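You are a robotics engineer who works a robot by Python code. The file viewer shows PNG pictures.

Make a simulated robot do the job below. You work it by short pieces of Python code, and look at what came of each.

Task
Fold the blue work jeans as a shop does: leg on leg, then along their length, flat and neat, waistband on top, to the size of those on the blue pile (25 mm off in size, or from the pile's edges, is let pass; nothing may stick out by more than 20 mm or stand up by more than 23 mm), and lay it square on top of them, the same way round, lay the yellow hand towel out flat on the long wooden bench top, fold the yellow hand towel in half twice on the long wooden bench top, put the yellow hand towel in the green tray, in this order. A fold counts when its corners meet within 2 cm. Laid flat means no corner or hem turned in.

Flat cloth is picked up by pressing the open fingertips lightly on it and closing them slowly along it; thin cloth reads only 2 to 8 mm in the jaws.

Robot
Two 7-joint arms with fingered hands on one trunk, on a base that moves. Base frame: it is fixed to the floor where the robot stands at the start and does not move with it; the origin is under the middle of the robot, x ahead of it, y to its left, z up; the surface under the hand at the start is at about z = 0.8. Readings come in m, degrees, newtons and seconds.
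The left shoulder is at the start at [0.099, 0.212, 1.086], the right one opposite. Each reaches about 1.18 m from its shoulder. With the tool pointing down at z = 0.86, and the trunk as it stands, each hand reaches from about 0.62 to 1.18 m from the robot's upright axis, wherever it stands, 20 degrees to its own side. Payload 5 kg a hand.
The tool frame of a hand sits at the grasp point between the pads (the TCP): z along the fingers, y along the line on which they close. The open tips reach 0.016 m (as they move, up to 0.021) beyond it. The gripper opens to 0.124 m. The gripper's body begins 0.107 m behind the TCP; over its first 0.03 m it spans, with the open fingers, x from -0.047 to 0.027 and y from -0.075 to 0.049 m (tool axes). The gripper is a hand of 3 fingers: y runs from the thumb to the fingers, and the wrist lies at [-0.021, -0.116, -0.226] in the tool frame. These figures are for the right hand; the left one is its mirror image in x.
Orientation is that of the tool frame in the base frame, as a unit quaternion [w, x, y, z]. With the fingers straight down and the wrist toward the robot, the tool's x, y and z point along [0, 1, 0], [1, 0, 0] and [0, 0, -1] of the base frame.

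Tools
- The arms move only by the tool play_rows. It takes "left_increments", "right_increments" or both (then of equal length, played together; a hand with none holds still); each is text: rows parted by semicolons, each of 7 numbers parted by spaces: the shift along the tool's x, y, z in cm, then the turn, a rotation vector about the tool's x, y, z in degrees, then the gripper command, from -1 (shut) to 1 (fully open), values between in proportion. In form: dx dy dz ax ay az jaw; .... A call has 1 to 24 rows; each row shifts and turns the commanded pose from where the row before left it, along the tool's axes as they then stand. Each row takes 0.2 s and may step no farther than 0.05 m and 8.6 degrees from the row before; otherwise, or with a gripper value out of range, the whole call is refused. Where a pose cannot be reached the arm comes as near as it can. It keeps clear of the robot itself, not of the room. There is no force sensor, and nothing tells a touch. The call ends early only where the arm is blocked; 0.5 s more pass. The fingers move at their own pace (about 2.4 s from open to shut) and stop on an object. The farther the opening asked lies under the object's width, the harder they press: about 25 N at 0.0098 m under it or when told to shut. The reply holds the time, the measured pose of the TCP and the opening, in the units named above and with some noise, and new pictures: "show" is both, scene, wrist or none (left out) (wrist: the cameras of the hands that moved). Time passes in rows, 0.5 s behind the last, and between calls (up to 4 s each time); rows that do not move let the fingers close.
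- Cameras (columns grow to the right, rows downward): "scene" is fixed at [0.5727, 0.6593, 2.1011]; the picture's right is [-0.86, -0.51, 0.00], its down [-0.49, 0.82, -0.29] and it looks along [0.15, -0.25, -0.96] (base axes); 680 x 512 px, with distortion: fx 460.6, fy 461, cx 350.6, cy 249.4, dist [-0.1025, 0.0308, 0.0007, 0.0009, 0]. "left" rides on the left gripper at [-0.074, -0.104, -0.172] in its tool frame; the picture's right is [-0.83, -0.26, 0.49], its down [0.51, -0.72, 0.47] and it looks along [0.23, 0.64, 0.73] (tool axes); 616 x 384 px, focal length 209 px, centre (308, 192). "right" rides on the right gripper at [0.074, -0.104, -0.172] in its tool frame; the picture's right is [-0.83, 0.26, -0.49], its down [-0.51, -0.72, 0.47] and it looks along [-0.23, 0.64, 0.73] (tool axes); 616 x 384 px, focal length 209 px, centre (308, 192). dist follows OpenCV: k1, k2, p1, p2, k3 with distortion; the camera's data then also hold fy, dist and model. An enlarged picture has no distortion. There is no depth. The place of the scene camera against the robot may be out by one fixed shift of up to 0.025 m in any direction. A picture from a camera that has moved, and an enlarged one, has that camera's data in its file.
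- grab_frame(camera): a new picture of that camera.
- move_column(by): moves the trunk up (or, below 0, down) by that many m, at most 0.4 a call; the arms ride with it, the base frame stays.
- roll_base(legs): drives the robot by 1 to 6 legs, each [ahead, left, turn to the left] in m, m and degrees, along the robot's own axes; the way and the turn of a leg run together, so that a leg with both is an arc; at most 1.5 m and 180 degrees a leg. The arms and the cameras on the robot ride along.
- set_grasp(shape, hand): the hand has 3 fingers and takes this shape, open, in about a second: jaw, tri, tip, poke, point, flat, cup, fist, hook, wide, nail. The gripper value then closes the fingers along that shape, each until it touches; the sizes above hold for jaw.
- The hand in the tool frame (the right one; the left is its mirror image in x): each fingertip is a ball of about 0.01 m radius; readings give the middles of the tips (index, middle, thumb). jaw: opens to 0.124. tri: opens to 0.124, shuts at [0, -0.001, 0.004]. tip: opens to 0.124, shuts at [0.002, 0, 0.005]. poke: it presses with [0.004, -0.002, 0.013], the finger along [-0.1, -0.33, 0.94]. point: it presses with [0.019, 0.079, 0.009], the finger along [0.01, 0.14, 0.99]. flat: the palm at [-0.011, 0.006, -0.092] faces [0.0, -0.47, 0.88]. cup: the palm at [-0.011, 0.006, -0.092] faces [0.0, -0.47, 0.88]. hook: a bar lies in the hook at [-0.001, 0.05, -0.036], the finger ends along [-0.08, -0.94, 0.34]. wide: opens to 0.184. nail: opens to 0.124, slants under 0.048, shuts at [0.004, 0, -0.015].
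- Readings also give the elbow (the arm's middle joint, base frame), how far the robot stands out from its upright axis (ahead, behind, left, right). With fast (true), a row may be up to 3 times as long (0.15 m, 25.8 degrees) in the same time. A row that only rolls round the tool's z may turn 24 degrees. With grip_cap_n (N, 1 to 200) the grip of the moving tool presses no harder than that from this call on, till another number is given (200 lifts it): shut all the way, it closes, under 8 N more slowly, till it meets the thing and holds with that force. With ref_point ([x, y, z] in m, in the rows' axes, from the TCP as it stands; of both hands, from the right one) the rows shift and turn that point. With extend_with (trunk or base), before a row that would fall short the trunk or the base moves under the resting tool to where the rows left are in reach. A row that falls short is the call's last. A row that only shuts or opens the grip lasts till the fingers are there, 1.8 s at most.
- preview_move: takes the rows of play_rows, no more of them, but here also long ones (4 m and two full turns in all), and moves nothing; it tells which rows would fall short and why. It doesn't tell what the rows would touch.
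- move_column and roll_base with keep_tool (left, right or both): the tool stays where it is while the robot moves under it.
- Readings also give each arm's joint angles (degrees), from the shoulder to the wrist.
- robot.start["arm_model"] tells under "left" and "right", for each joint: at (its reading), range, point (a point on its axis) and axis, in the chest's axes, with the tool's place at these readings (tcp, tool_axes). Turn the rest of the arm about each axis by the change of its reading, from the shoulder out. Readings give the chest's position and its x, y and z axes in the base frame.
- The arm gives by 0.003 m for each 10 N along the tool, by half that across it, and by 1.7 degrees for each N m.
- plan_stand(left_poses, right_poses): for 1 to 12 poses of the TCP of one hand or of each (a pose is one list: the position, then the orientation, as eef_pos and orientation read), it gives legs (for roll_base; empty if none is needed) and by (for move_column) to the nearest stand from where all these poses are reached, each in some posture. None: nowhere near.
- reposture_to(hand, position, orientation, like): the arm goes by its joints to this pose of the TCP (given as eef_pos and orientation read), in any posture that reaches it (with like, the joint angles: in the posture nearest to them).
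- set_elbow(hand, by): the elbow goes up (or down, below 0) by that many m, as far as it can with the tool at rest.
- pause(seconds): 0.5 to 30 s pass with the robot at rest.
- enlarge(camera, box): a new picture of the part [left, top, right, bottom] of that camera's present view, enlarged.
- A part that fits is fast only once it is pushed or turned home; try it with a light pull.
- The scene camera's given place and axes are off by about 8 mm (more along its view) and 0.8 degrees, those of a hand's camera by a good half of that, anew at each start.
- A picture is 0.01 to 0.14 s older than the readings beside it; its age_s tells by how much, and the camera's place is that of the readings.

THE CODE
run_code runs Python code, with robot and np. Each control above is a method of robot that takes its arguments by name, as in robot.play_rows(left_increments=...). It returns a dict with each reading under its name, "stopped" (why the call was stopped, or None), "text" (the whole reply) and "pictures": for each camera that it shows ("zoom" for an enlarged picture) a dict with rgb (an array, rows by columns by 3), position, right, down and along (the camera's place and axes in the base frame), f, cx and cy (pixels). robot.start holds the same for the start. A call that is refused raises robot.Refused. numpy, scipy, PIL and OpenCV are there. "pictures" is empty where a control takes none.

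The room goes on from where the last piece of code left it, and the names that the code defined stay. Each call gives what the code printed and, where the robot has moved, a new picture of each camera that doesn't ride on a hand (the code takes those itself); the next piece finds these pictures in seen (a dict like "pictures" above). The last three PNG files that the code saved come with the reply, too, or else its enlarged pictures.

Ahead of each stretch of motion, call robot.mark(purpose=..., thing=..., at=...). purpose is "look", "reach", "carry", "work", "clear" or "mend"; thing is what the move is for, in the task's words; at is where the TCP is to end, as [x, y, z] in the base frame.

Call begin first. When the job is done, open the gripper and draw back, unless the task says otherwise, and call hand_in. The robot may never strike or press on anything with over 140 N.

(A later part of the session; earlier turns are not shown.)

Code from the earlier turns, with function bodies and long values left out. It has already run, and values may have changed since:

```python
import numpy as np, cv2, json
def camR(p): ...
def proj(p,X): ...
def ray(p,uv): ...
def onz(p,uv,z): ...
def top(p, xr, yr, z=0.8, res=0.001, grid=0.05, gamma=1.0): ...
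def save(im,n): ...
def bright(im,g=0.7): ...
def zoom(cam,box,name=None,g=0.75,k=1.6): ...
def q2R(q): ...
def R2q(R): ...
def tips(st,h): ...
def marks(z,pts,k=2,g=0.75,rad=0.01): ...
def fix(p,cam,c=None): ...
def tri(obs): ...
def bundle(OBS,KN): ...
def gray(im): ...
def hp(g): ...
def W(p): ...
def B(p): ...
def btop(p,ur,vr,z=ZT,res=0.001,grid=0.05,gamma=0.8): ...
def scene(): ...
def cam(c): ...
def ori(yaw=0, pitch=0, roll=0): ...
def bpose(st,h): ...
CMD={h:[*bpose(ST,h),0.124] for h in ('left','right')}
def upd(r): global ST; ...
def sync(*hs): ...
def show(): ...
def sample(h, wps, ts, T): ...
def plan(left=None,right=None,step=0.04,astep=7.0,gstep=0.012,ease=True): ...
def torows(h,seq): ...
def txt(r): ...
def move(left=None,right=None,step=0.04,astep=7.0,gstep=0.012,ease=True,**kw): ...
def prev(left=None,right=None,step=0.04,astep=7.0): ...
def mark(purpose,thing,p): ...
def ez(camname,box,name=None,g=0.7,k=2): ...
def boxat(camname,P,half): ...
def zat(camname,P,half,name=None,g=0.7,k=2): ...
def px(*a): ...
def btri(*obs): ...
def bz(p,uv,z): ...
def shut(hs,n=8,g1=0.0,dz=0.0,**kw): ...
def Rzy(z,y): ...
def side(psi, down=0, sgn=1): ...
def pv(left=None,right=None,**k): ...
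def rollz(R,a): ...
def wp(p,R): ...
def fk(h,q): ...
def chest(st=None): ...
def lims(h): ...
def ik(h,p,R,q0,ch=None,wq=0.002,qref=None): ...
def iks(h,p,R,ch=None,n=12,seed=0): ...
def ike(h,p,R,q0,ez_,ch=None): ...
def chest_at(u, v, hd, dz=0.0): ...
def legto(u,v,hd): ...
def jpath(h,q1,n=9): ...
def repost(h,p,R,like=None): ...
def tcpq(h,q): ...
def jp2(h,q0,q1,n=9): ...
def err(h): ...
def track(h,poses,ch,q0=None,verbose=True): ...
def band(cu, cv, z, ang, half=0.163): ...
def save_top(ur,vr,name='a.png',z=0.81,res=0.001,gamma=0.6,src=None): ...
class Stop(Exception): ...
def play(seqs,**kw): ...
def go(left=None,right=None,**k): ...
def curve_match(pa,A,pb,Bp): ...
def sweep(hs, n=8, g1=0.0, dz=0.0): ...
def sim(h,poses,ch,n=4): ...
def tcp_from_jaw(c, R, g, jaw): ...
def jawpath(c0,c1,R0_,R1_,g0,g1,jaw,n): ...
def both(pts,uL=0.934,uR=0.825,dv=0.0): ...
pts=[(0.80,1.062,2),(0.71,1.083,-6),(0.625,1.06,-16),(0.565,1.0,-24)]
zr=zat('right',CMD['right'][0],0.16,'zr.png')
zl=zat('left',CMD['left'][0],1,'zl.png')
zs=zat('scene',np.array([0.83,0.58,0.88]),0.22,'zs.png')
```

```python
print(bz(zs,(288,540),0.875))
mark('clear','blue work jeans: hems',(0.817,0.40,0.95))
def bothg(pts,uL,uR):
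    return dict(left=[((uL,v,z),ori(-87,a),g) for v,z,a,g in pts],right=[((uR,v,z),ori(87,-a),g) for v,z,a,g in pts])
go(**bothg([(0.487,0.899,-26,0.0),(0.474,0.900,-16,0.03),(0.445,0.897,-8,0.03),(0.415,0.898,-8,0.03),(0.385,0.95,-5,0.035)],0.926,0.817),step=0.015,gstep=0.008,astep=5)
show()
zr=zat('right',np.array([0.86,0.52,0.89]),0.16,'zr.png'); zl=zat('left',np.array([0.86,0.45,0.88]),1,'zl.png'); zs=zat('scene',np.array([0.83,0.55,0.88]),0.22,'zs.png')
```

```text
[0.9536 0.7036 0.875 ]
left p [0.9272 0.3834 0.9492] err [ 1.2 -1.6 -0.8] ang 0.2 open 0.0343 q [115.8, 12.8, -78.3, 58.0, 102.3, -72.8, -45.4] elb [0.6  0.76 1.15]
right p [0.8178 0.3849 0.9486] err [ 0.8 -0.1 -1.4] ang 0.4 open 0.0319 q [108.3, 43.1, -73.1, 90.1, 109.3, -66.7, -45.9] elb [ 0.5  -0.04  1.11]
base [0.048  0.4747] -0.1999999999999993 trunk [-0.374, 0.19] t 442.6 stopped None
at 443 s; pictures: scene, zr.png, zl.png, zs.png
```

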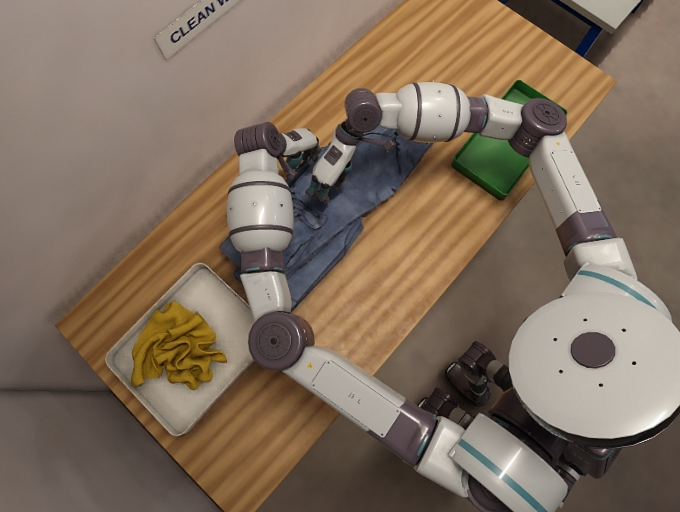

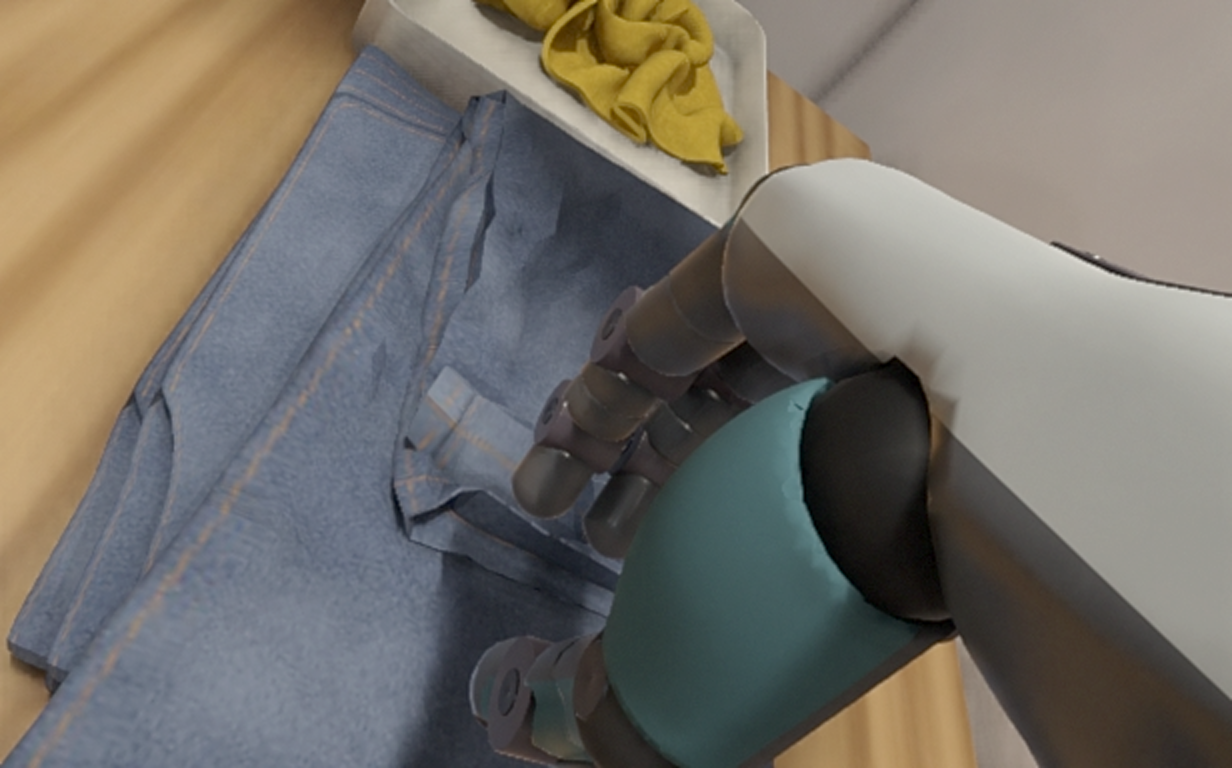

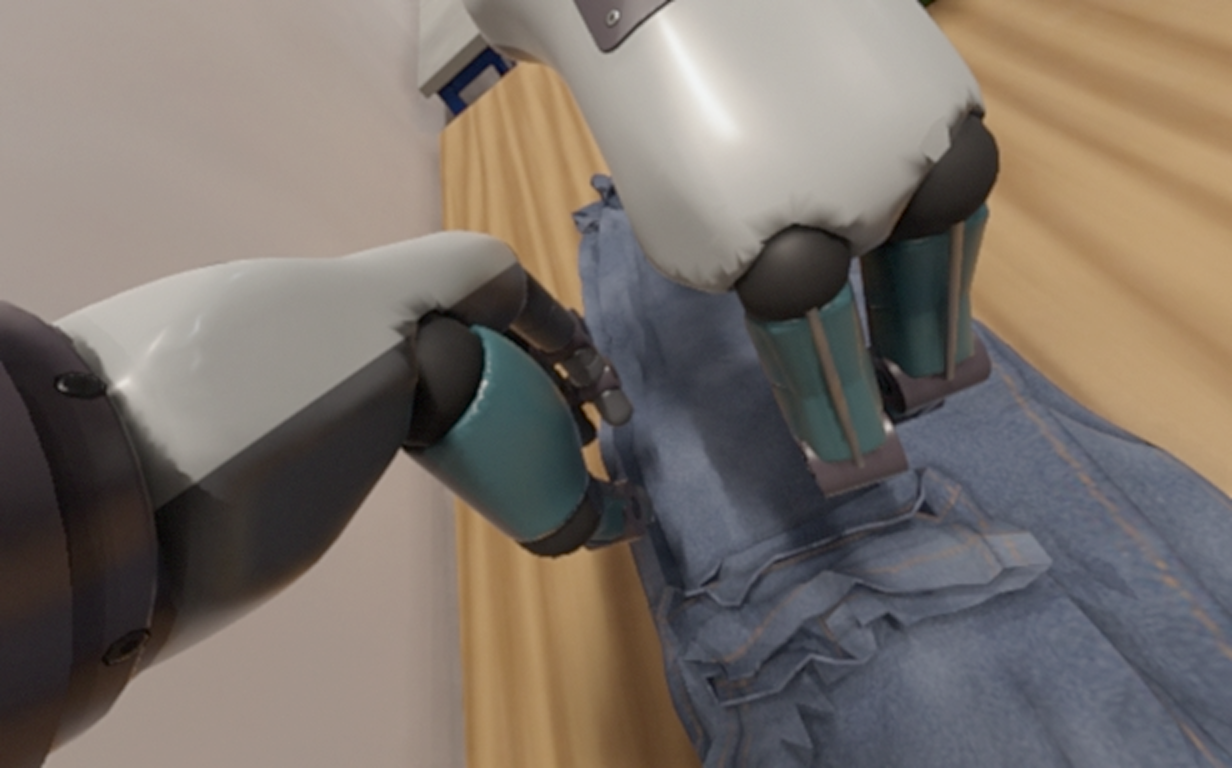

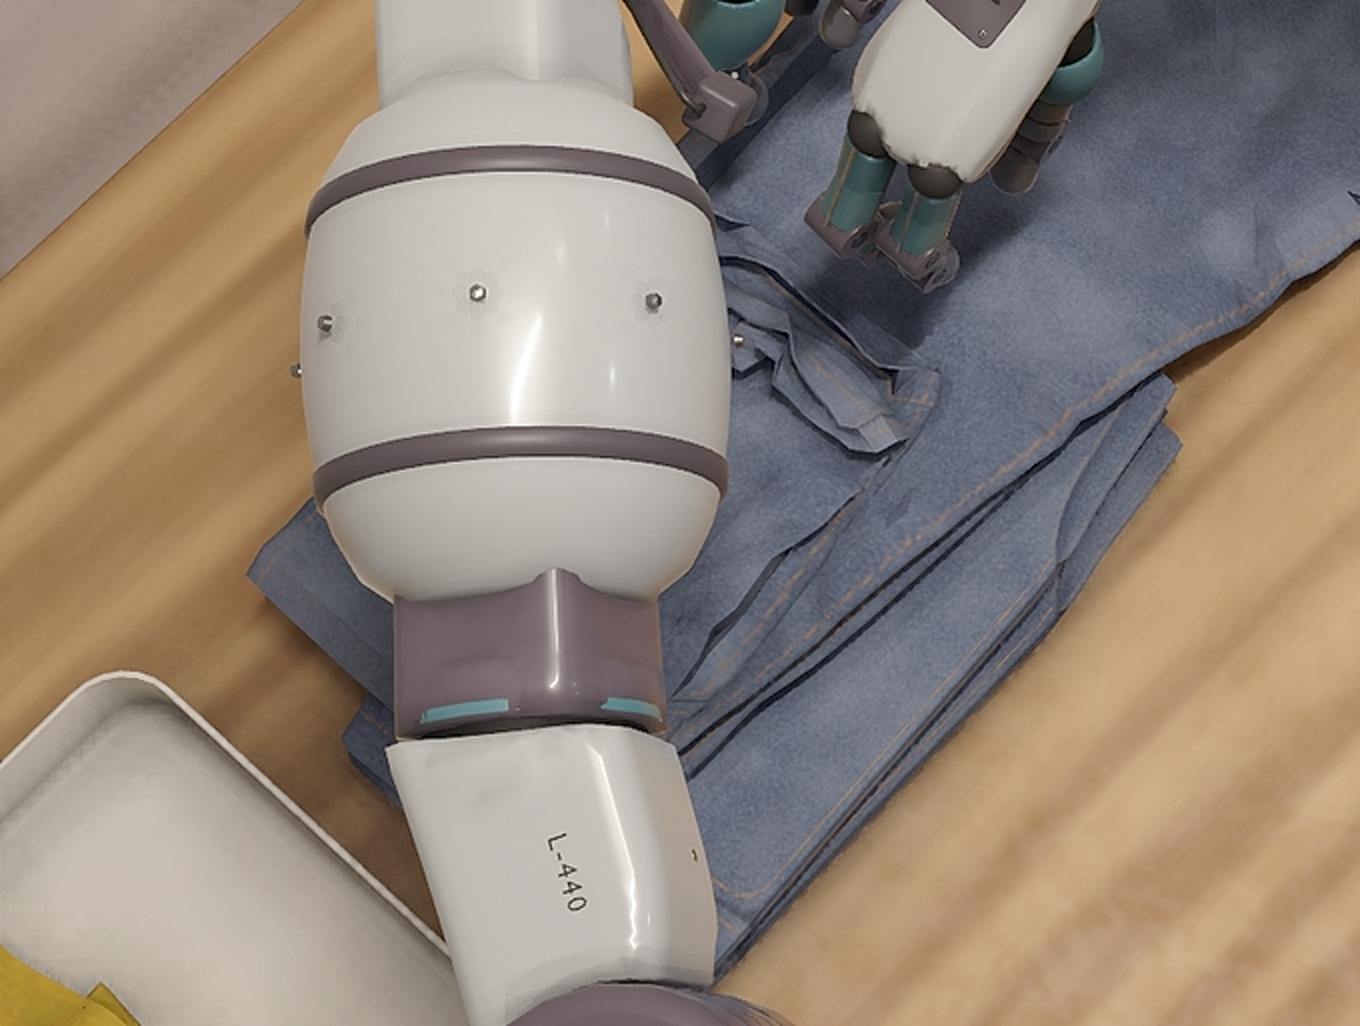

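```python
zl=zat('left',np.array([0.87,0.49,0.89]),0.085,'zl.png'); zr=zat('right',np.array([0.83,0.50,0.89]),0.07,'zr.png'); zs=zat('scene',np.array([0.83,0.49,0.89]),0.07,'zs.png')
```

```text
at 443 s; pictures: zl.png, zr.png, zs.png
```

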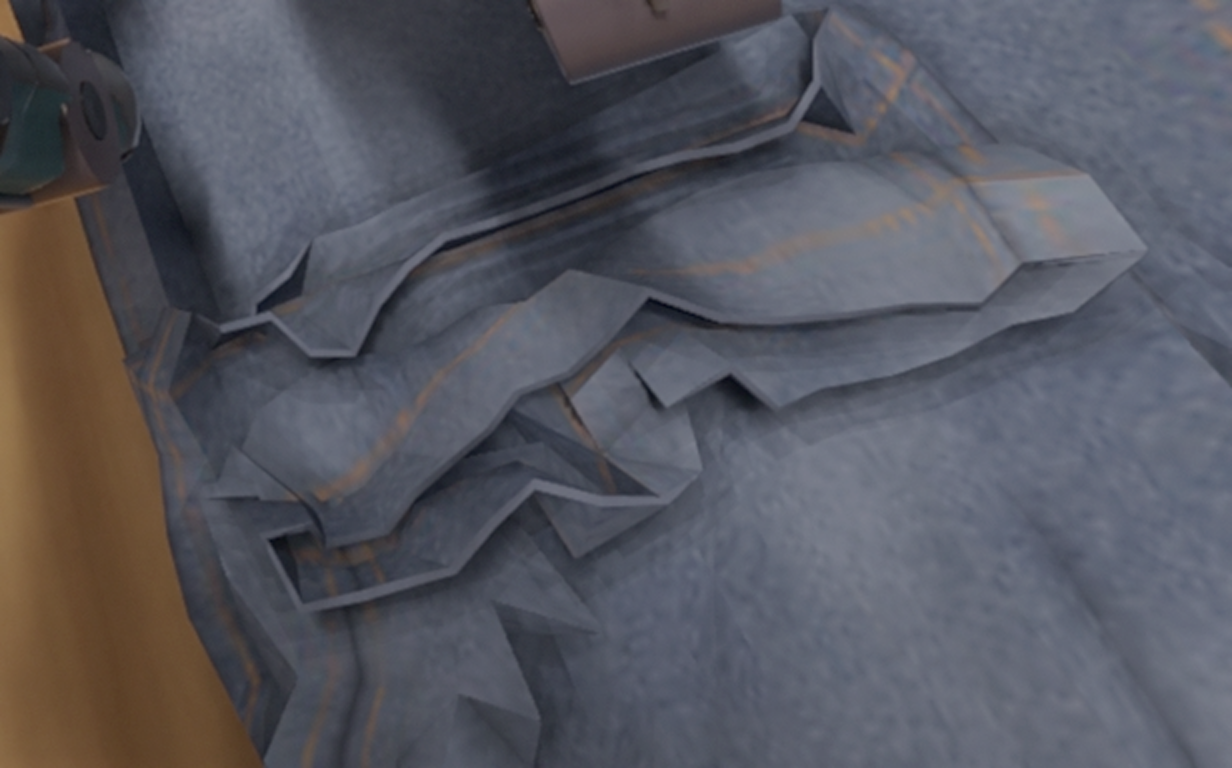

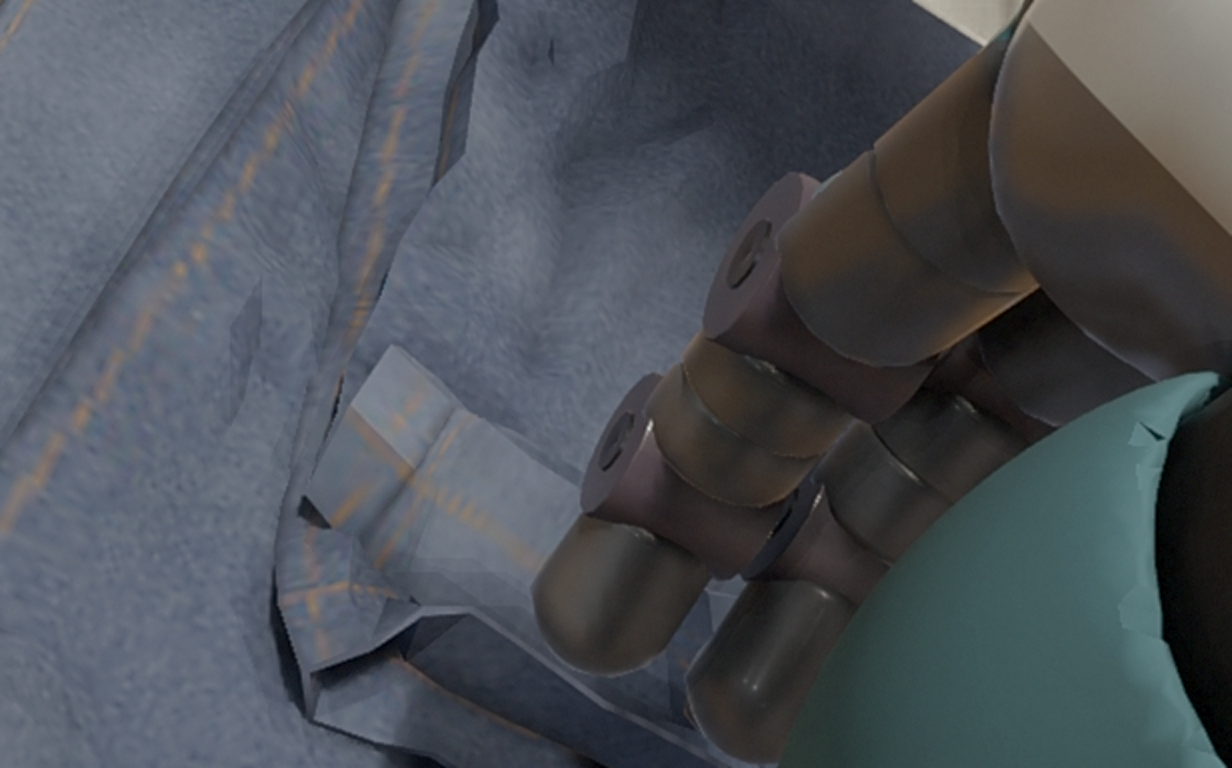

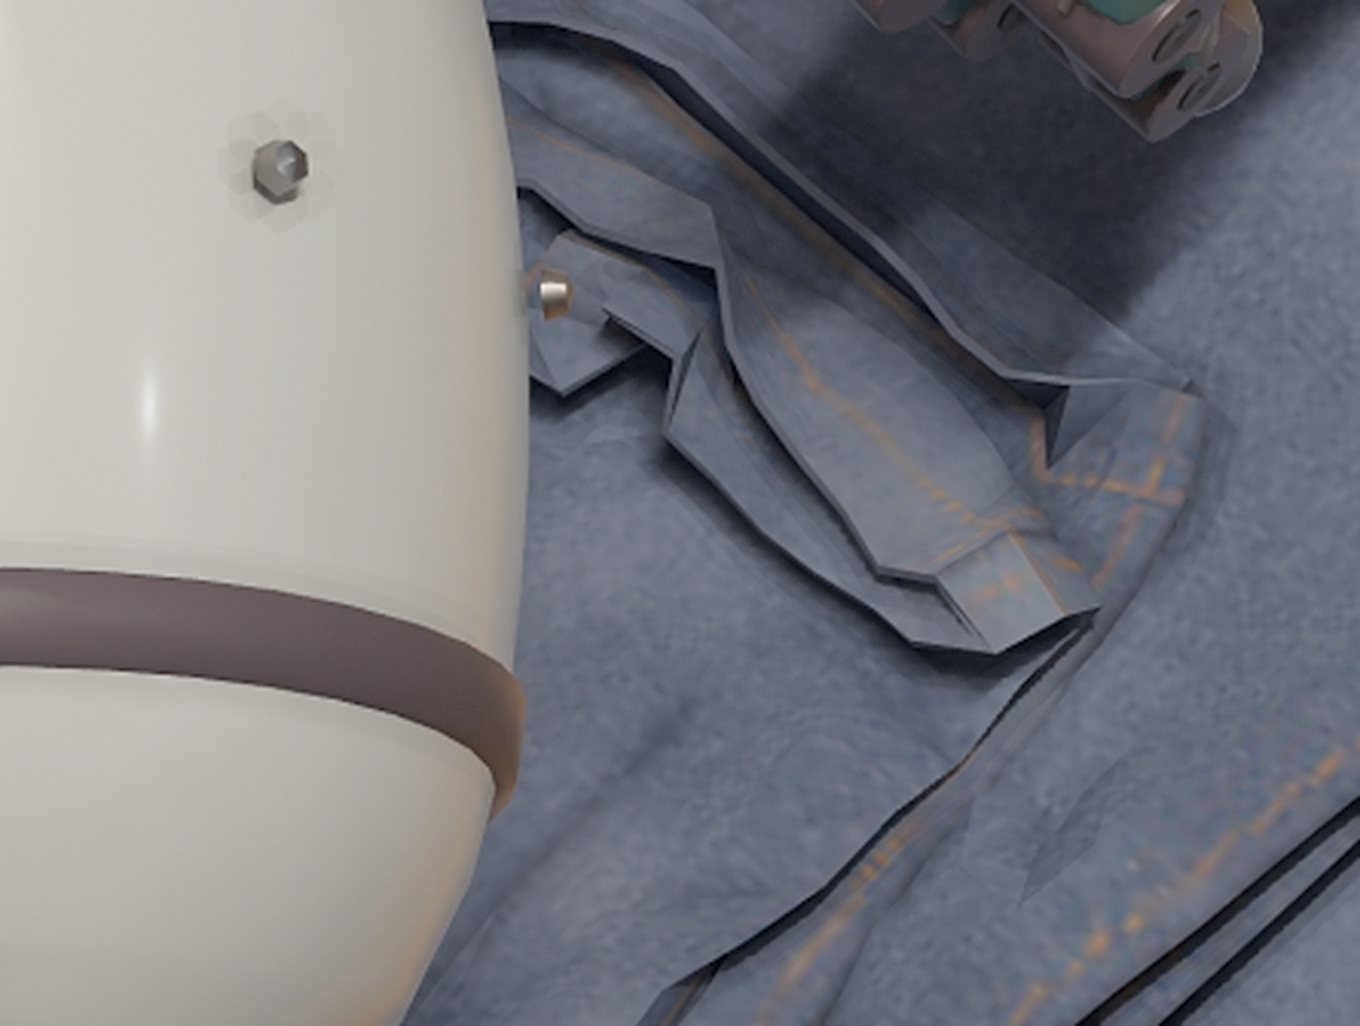

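```python
print('cuff near tip',btri((zl,(1145,250)),(zr,(392,345)),(zs,(997,652))))
print('cuff near 2',btri((zl,(1022,265)),(zr,(462,407)),(zs,(937,577))))
print('cuff mid top',btri((zl,(648,298)),(zs,(718,268))))
print('cuff mid top2',btri((zl,(572,270)),(zs,(710,205))))
print('cuff mid low',btri((zl,(778,407)),(zs,(667,433))))
print('cuff mid low2',btri((zl,(697,475)),(zs,(565,395))))
print('hem2 up',btri((zl,(808,100)),(zr,(420,612)),(zs,(1065,385))))
print('hem2 corner',btri((zl,(828,10)),(zr,(312,675)),(zs,(1190,392))))
print('cuff base',btri((zl,(975,182)),(zr,(410,475)),(zs,(1013,530))))
for p in [(305,608),(660,502),(210,495),(355,355)]: print(p,bz(zl,p,0.905).round(3))
```

```text
cuff near tip (array([0.7847, 0.4775, 0.8973]), [array([-24.,  -8.]), array([ -4., -12.]), array([-3.,  4.])])
cuff near 2 (array([0.7992, 0.4746, 0.8953]), [array([-22.,  -8.]), array([ -8., -13.]), array([-6.,  2.])])
cuff mid top (array([0.8491, 0.4638, 0.9045]), [array([-0., -4.]), array([-6.,  1.])])
cuff mid top2 (array([0.8586, 0.456 , 0.8976]), [array([-0., -2.]), array([-3.,  1.])])
cuff mid low (array([0.8399, 0.484 , 0.8978]), [array([ 0., -2.]), array([-3.,  0.])])
cuff mid low2 (array([0.8558, 0.489 , 0.8942]), [array([ 1., -7.]), array([-8.,  0.])])
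hem2 up (array([0.8077, 0.4409, 0.8846]), [array([-10.,  -9.]), array([ 1., -4.]), array([-5., 10.])])
hem2 corner (array([0.7956, 0.4272, 0.8776]), [array([-17.,  -2.]), array([ -1., -11.]), array([4., 7.])])
cuff base (array([0.7966, 0.4616, 0.8899]), [array([-25.,  -8.]), array([ -4., -14.]), array([1., 8.])])
(305, 608) [0.926 0.491 0.905]
(660, 502) [0.863 0.491 0.905]
(210, 495) [0.936 0.471 0.905]
(355, 355) [0.9   0.458 0.905]
at 443 s; pictures: none, as the robot has not moved
```

```python
mark('work','blue work jeans: brush the cuffed hem flat',(0.808,0.41,0.893))
go(**bothg([(0.46,0.945,-2,0.01),(0.518,0.925,0,0.0),(0.524,0.896,0,0.0)],0.91,0.808),step=0.025)
print(err('left'),err('right'))
move(**bothg([(0.46,0.896,0,0.0),(0.415,0.893,0,0.0),(0.385,0.94,0,0.01),(0.33,0.96,0,0.03)],0.91,0.808),step=0.016)
show()
zl=zat('left',np.array([0.87,0.42,0.89]),0.13,'zl.png'); zr=zat('right',np.array([0.85,0.50,0.89]),0.14,'zr.png'); zs=zat('scene',np.array([0.83,0.53,0.88]),0.2,'zs.png')
```

```text
[ 0.0005 -0.0019 -0.0009] [ 0.0004 -0.0005  0.    ]
left p [0.9097 0.3281 0.9597] err [-0.3 -1.9 -0.3] ang 0.2 open 0.0306 q [114.5, 10.9, -76.2, 60.1, 102.3, -69.2, -42.4] elb [0.6  0.74 1.13]
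right p [0.8079 0.3297 0.96  ] err [-0.1 -0.3  0. ] ang 0.2 open 0.0274 q [110.8, 46.8, -74.5, 91.3, 109.1, -71.3, -46.3] elb [ 0.48 -0.06  1.13]
base [0.0481 0.4747] -0.1999999999999993 trunk [-0.374, 0.19] t 448.5 stopped None
at 449 s; pictures: scene, zl.png, zr.png, zs.png
```

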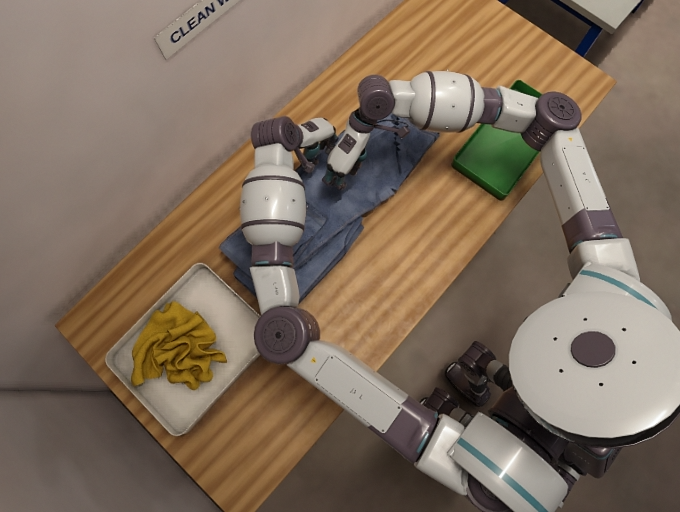

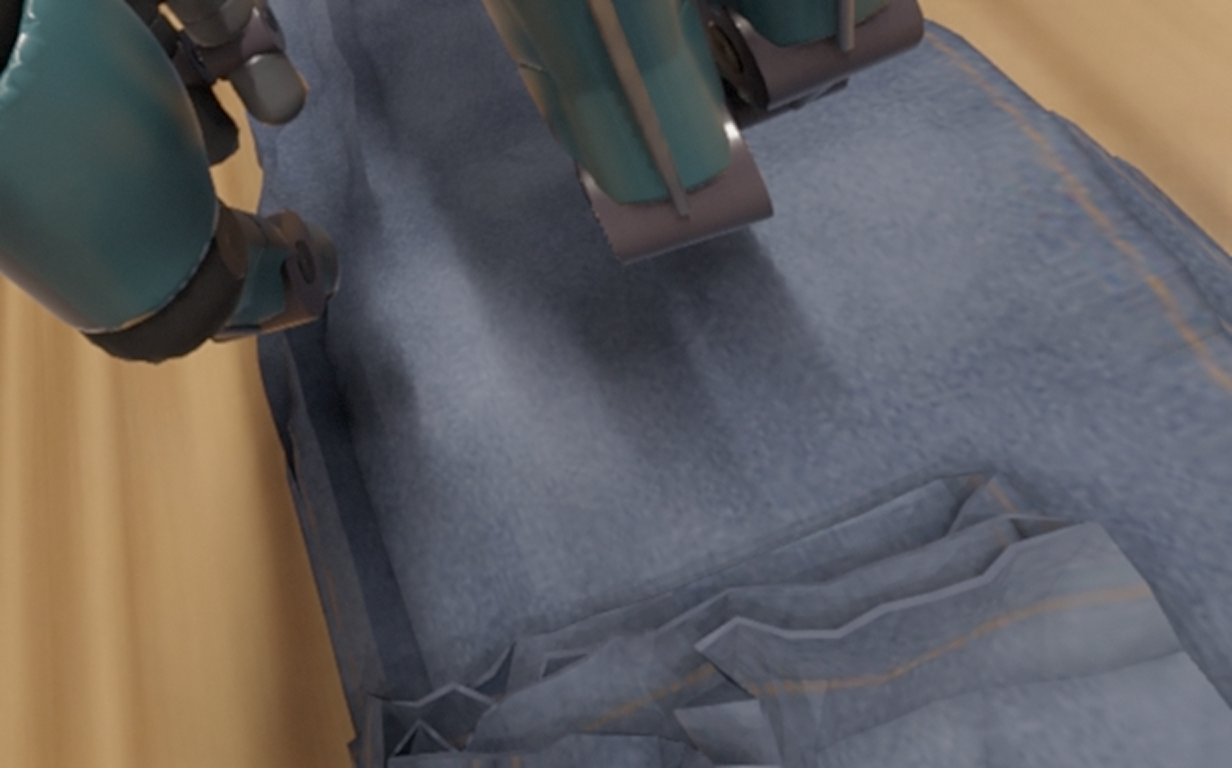

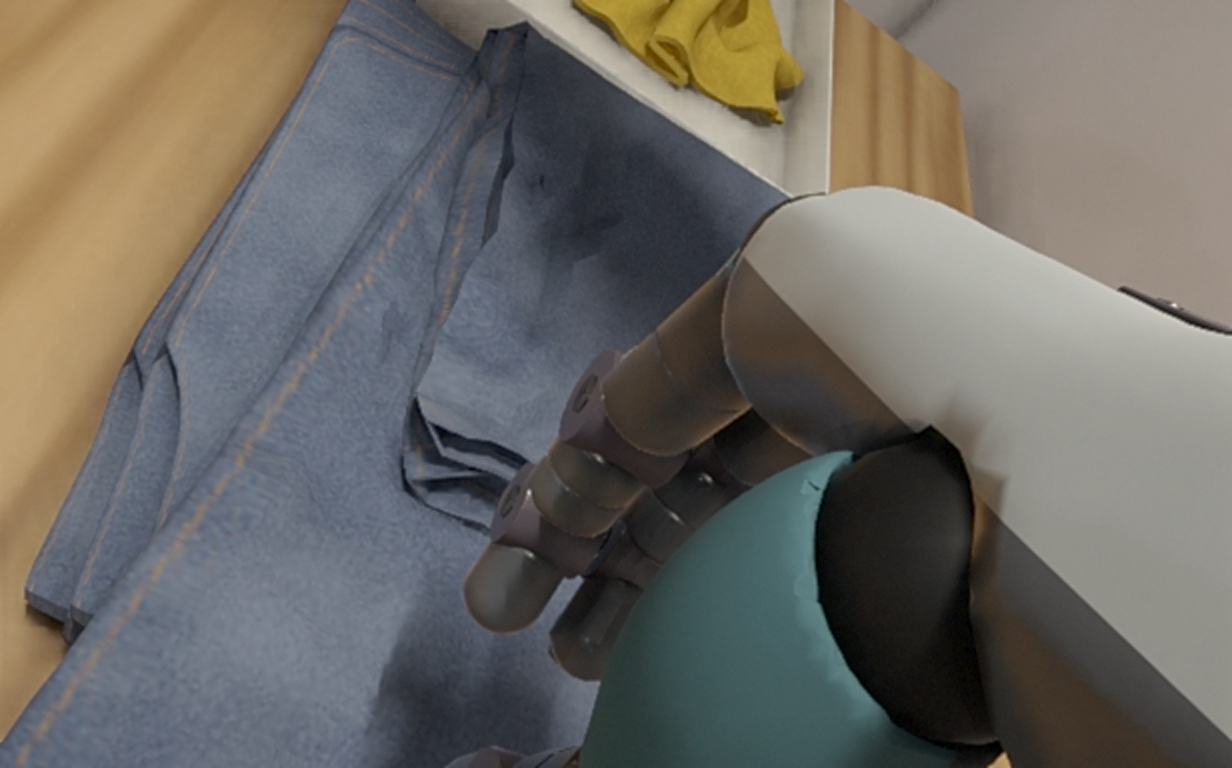

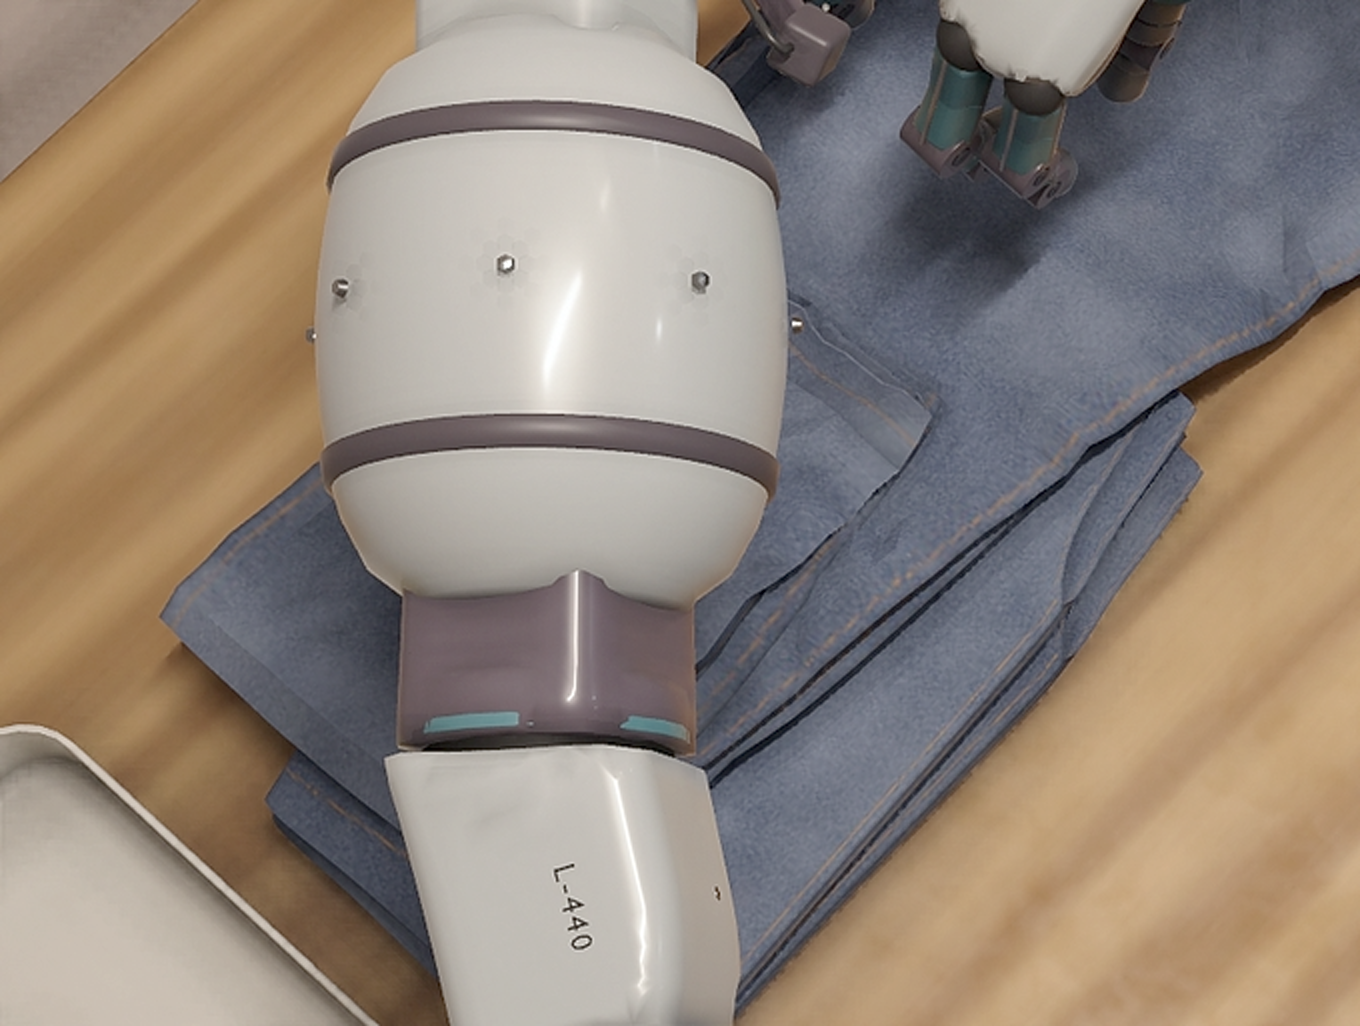

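```python
ch=chest_at(0.05,0.30,0)
wp=[(0.0,0.822,0),(0.15,1.10,5),(0.36,1.22,10),(0.58,1.08,22),(0.68,0.92,28)]
sim('left',[((0.905-0.07*v,v,z),ori(-87,a)) for v,z,a in wp],ch); sim('right',[((0.77-0.07*v,v,z),ori(87,-a)) for v,z,a in wp],ch)
```

```text
l [0.9  0.   0.82] [106.  -9. -74.  38.  94. -63. -49.] e 0.000 m 13 elb [0.58 0.4  1.07] wr [0.92 0.12 1.05]
   l [0.89 0.15 1.1 ] [127.  14. -82.  63. 117. -68. -40.] e 0.000 m 36 elb [0.6  0.59 1.23] wr [0.91 0.29 1.31]
   l [0.88 0.36 1.22] [126.  30. -66.  69. 118. -83. -44.] e 0.000 m 32 elb [0.55 0.73 1.23] wr [0.89 0.51 1.42]
   l [0.86 0.58 1.08] [131.  52. -99.  71. 153. -73. -78.] e 0.000 m 11 elb [0.44 0.87 1.23] wr [0.88 0.77 1.25]
   l [0.86 0.68 0.92] [ 91.  50. -48.  59. 129. -89. -84.] e 0.000 m 25 elb [0.43 0.86 1.04] wr [0.87 0.89 1.06]
   r [0.77 0.   0.82] [ 135.   56. -127.   91.  139.  -50.  -79.] e 0.000 m 19 elb [ 0.42 -0.29  1.23] wr [ 0.79 -0.12  1.05]
   r [0.76 0.15 1.1 ] [129.  49. -82.  97. 116. -77. -37.] e 0.000 m 37 elb [ 0.47 -0.25  1.23] wr [0.78 0.05 1.33]
   r [0.74 0.36 1.22] [125.  21. -60.  87. 101. -95. -16.] e 0.000 m 19 elb [ 0.59 -0.05  1.23] wr [0.76 0.28 1.46]
   r [0.73 0.58 1.08] [126.  -3. -78.  72.  94. -88. -11.] e 0.000 m 20 elb [0.61 0.15 1.23] wr [0.75 0.56 1.33]
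   r [0.72 0.68 0.92] [ 129.  -19. -104.   54.  108.  -73.  -16.] e 0.000 m 4 elb [0.57 0.28 1.23] wr [0.74 0.68 1.17]
at 449 s; pictures: none, as the robot has not moved
```

```python
mark('reach','blue work jeans: waistband',(0.77,-0.02,0.82))
r=upd(robot.roll_base(legs=[legto(0.058,0.32,0)])); sync()
go(left=[((0.905,0.02,0.91),ori(-80,0),0.02)],right=[((0.77,-0.05,0.92),ori(85,0),0.055)])
show()
zl=zat('left',np.array([0.87,-0.02,0.82]),0.12,'zl.png'); zr=zat('right',np.array([0.82,-0.02,0.82]),0.13,'zr.png'); zs=zat('scene',np.array([0.83,0.55,0.88]),0.2,'zs.png')
```

```text
left p [0.906  0.0186 0.9116] err [ 1.  -1.4  1.6] ang 0.0 open 0.0218 q [113.7, -3.6, -81.5, 50.1, 97.3, -59.7, -32.2] elb [0.61 0.46 1.13]
right p [ 0.771  -0.0498  0.922 ] err [1.  0.2 2. ] ang 0.2 open 0.0529 q [104.3, 65.6, -71.6, 90.6, 115.9, -75.5, -64.0] elb [ 0.37 -0.31  1.13]
base [0.0574 0.3157] 0.7000000000000011 trunk [-0.376, 0.187] t 453.4 stopped None
at 453 s; pictures: scene, zl.png, zr.png, zs.png
```

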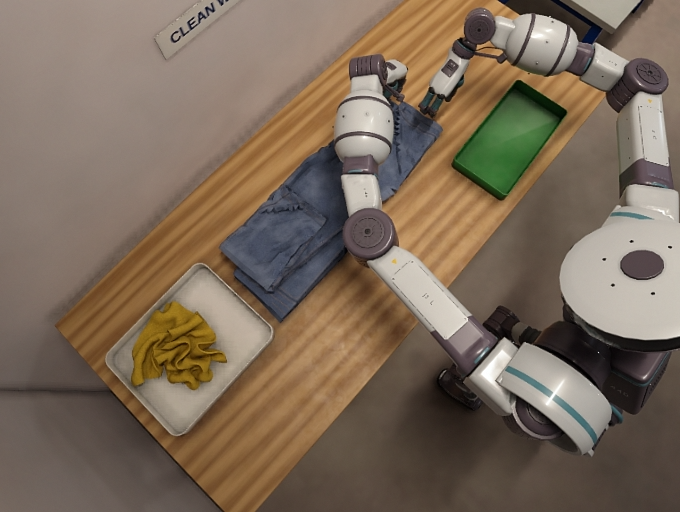

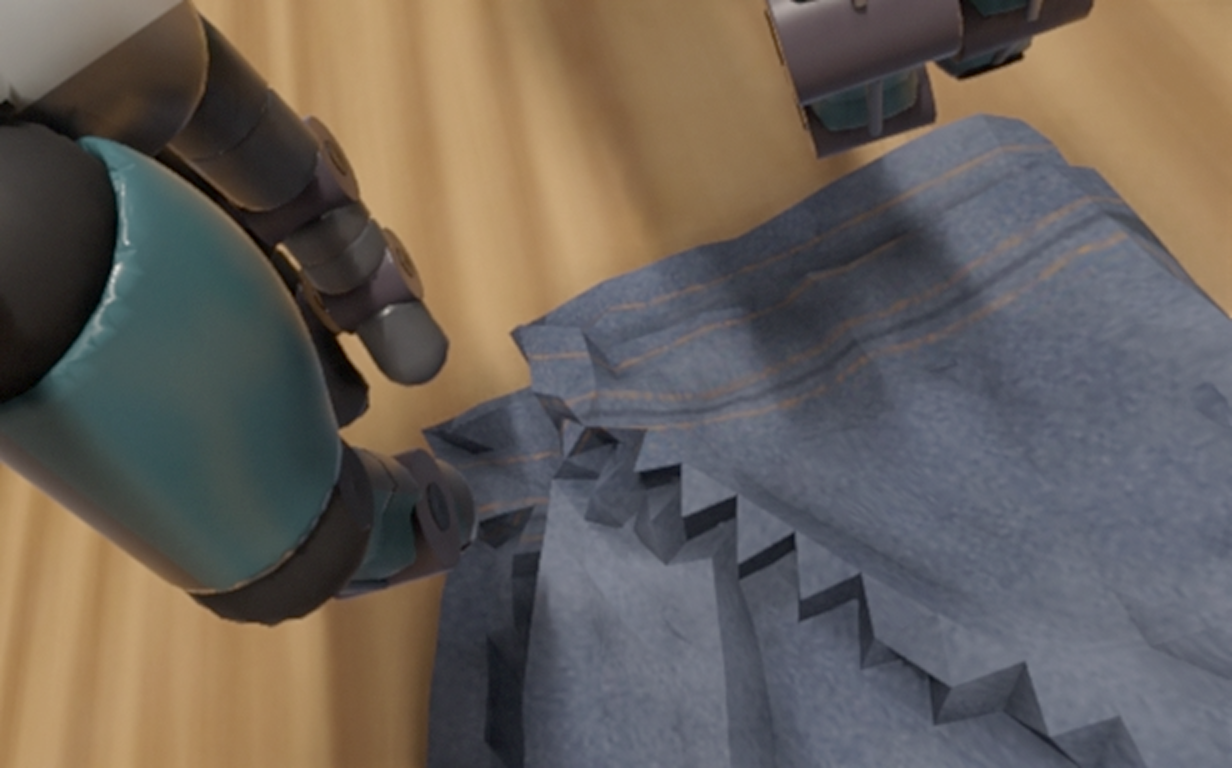

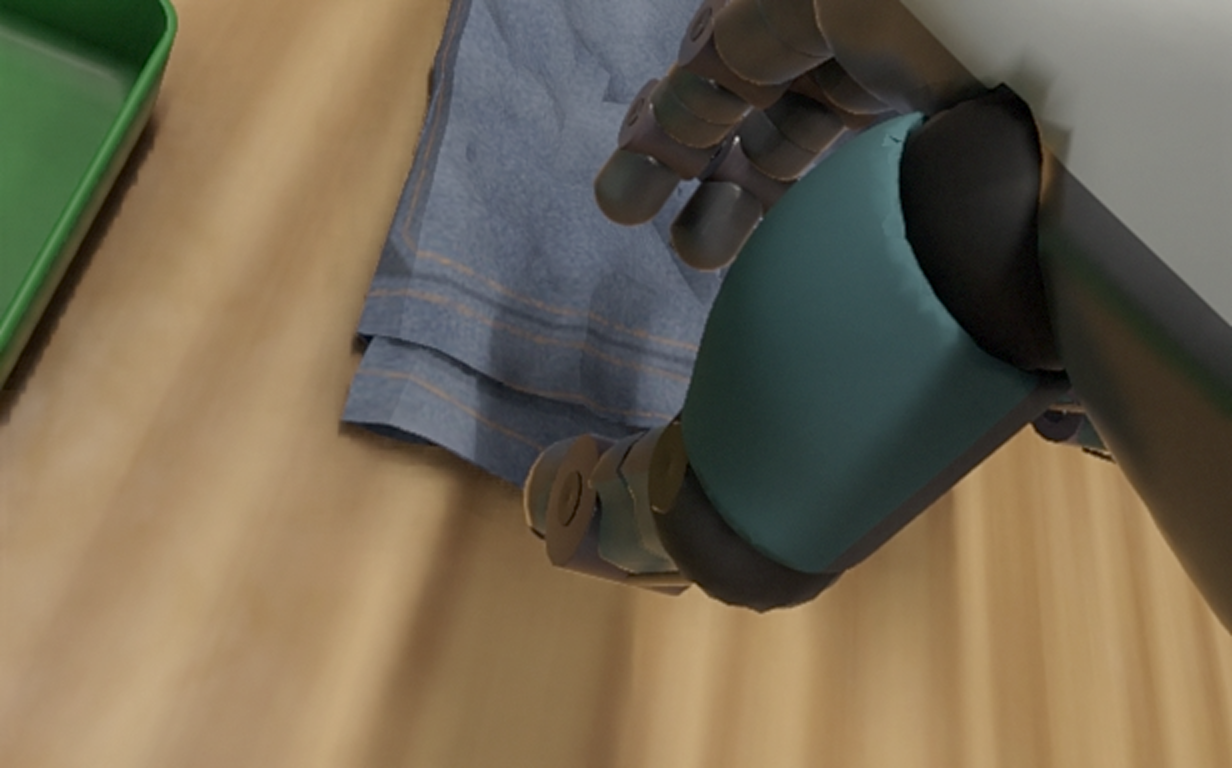

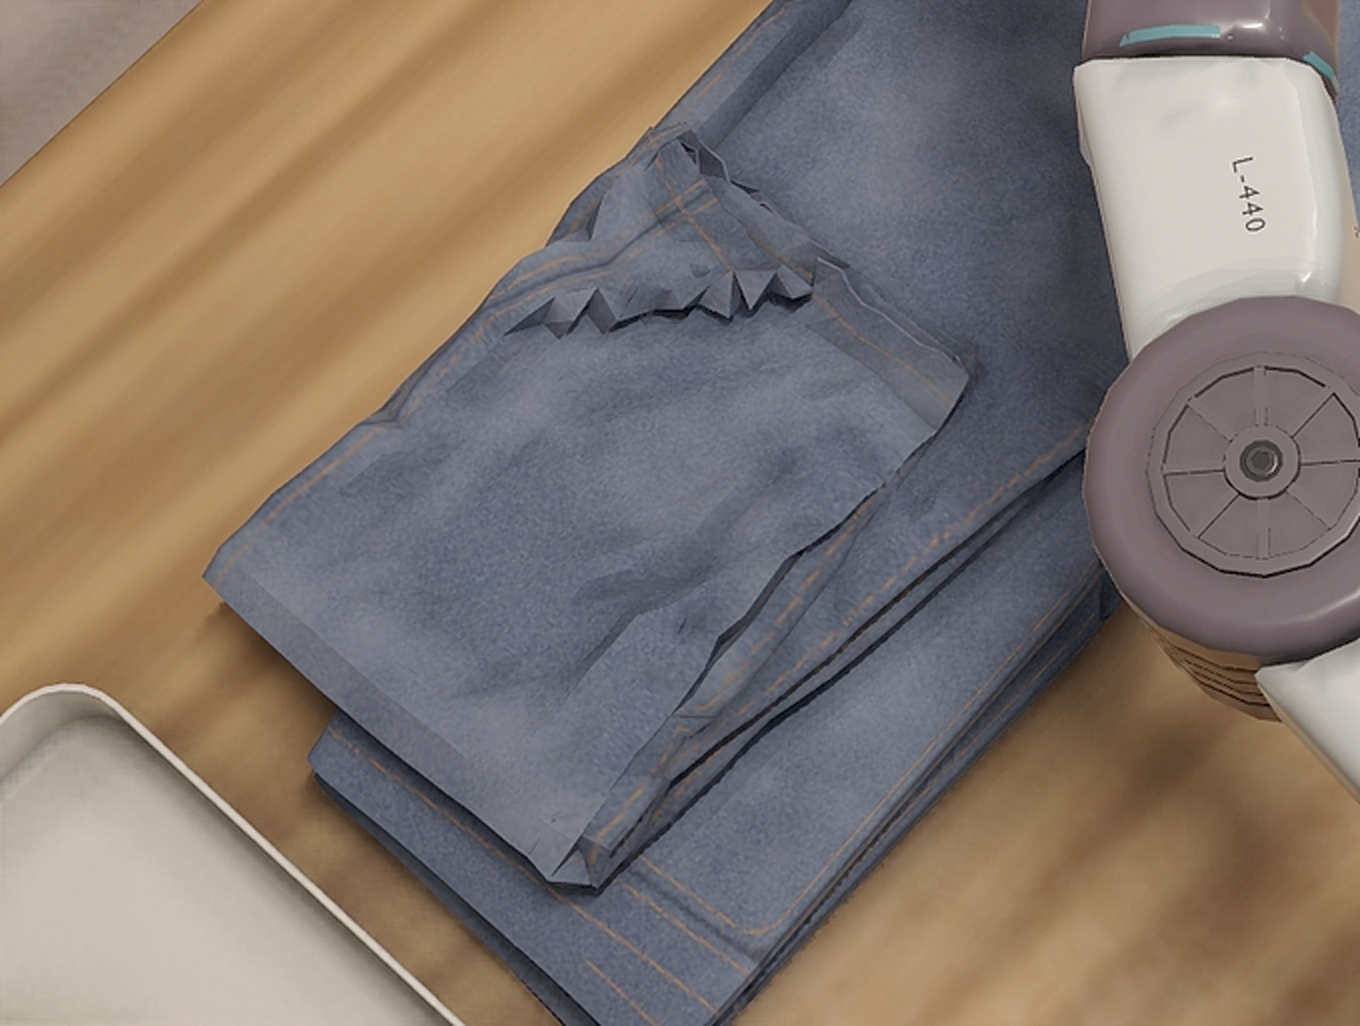

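```python
for n,p,z in [('A',(512,333),0.825),('A',(512,333),0.835),('A band',(560,400),0.83),('B',(425,430),0.82),('B rim',(525,392),0.81),('rim',(710,243),0.818),('rim near',(980,115),0.82),('fold',(1050,140),0.81),('fold2',(1100,172),0.81),('seam',(530,640),0.825),('bot edge',(432,640),0.806)]: print(n,bz(zl,p,z).round(3))
for n,p,z in [('near corner',(340,420),0.81),('near corner',(340,420),0.805),('rim',(420,440),0.82),('rim',(520,490),0.815),('outer rim',(358,332),0.81)]: print('R',n,bz(zr,p,z).round(3))
print(btri((zl,(1125,237)),(zr,(415,252))))
zl2=zat('left',np.array([0.90,-0.02,0.825]),0.06,'zl2.png',g=0.55); zs2=zat('scene',np.array([0.82,0.0,0.82]),0.15,'zs2.png')
```

```text
A [ 0.898 -0.05   0.825]
A [ 0.895 -0.044  0.835]
A band [ 0.886 -0.018  0.83 ]
B [ 0.938 -0.03   0.82 ]
B rim [ 0.903 -0.035  0.81 ]
rim [ 0.829 -0.058  0.818]
rim near [ 0.745 -0.064  0.82 ]
fold [ 0.731 -0.053  0.81 ]
fold2 [ 0.726 -0.038  0.81 ]
seam [0.913 0.047 0.825]
bot edge [0.953 0.034 0.806]
R near corner [ 0.737 -0.059  0.81 ]
R near corner [ 0.737 -0.058  0.805]
R rim [ 0.759 -0.06   0.82 ]
R rim [ 0.796 -0.062  0.815]
R outer rim [ 0.732 -0.033  0.81 ]
(array([ 0.7367, -0.0086,  0.8276]), [array([-1., -0.]), array([-1., -1.])])
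at 453 s; pictures: zl2.png, zs2.png
```

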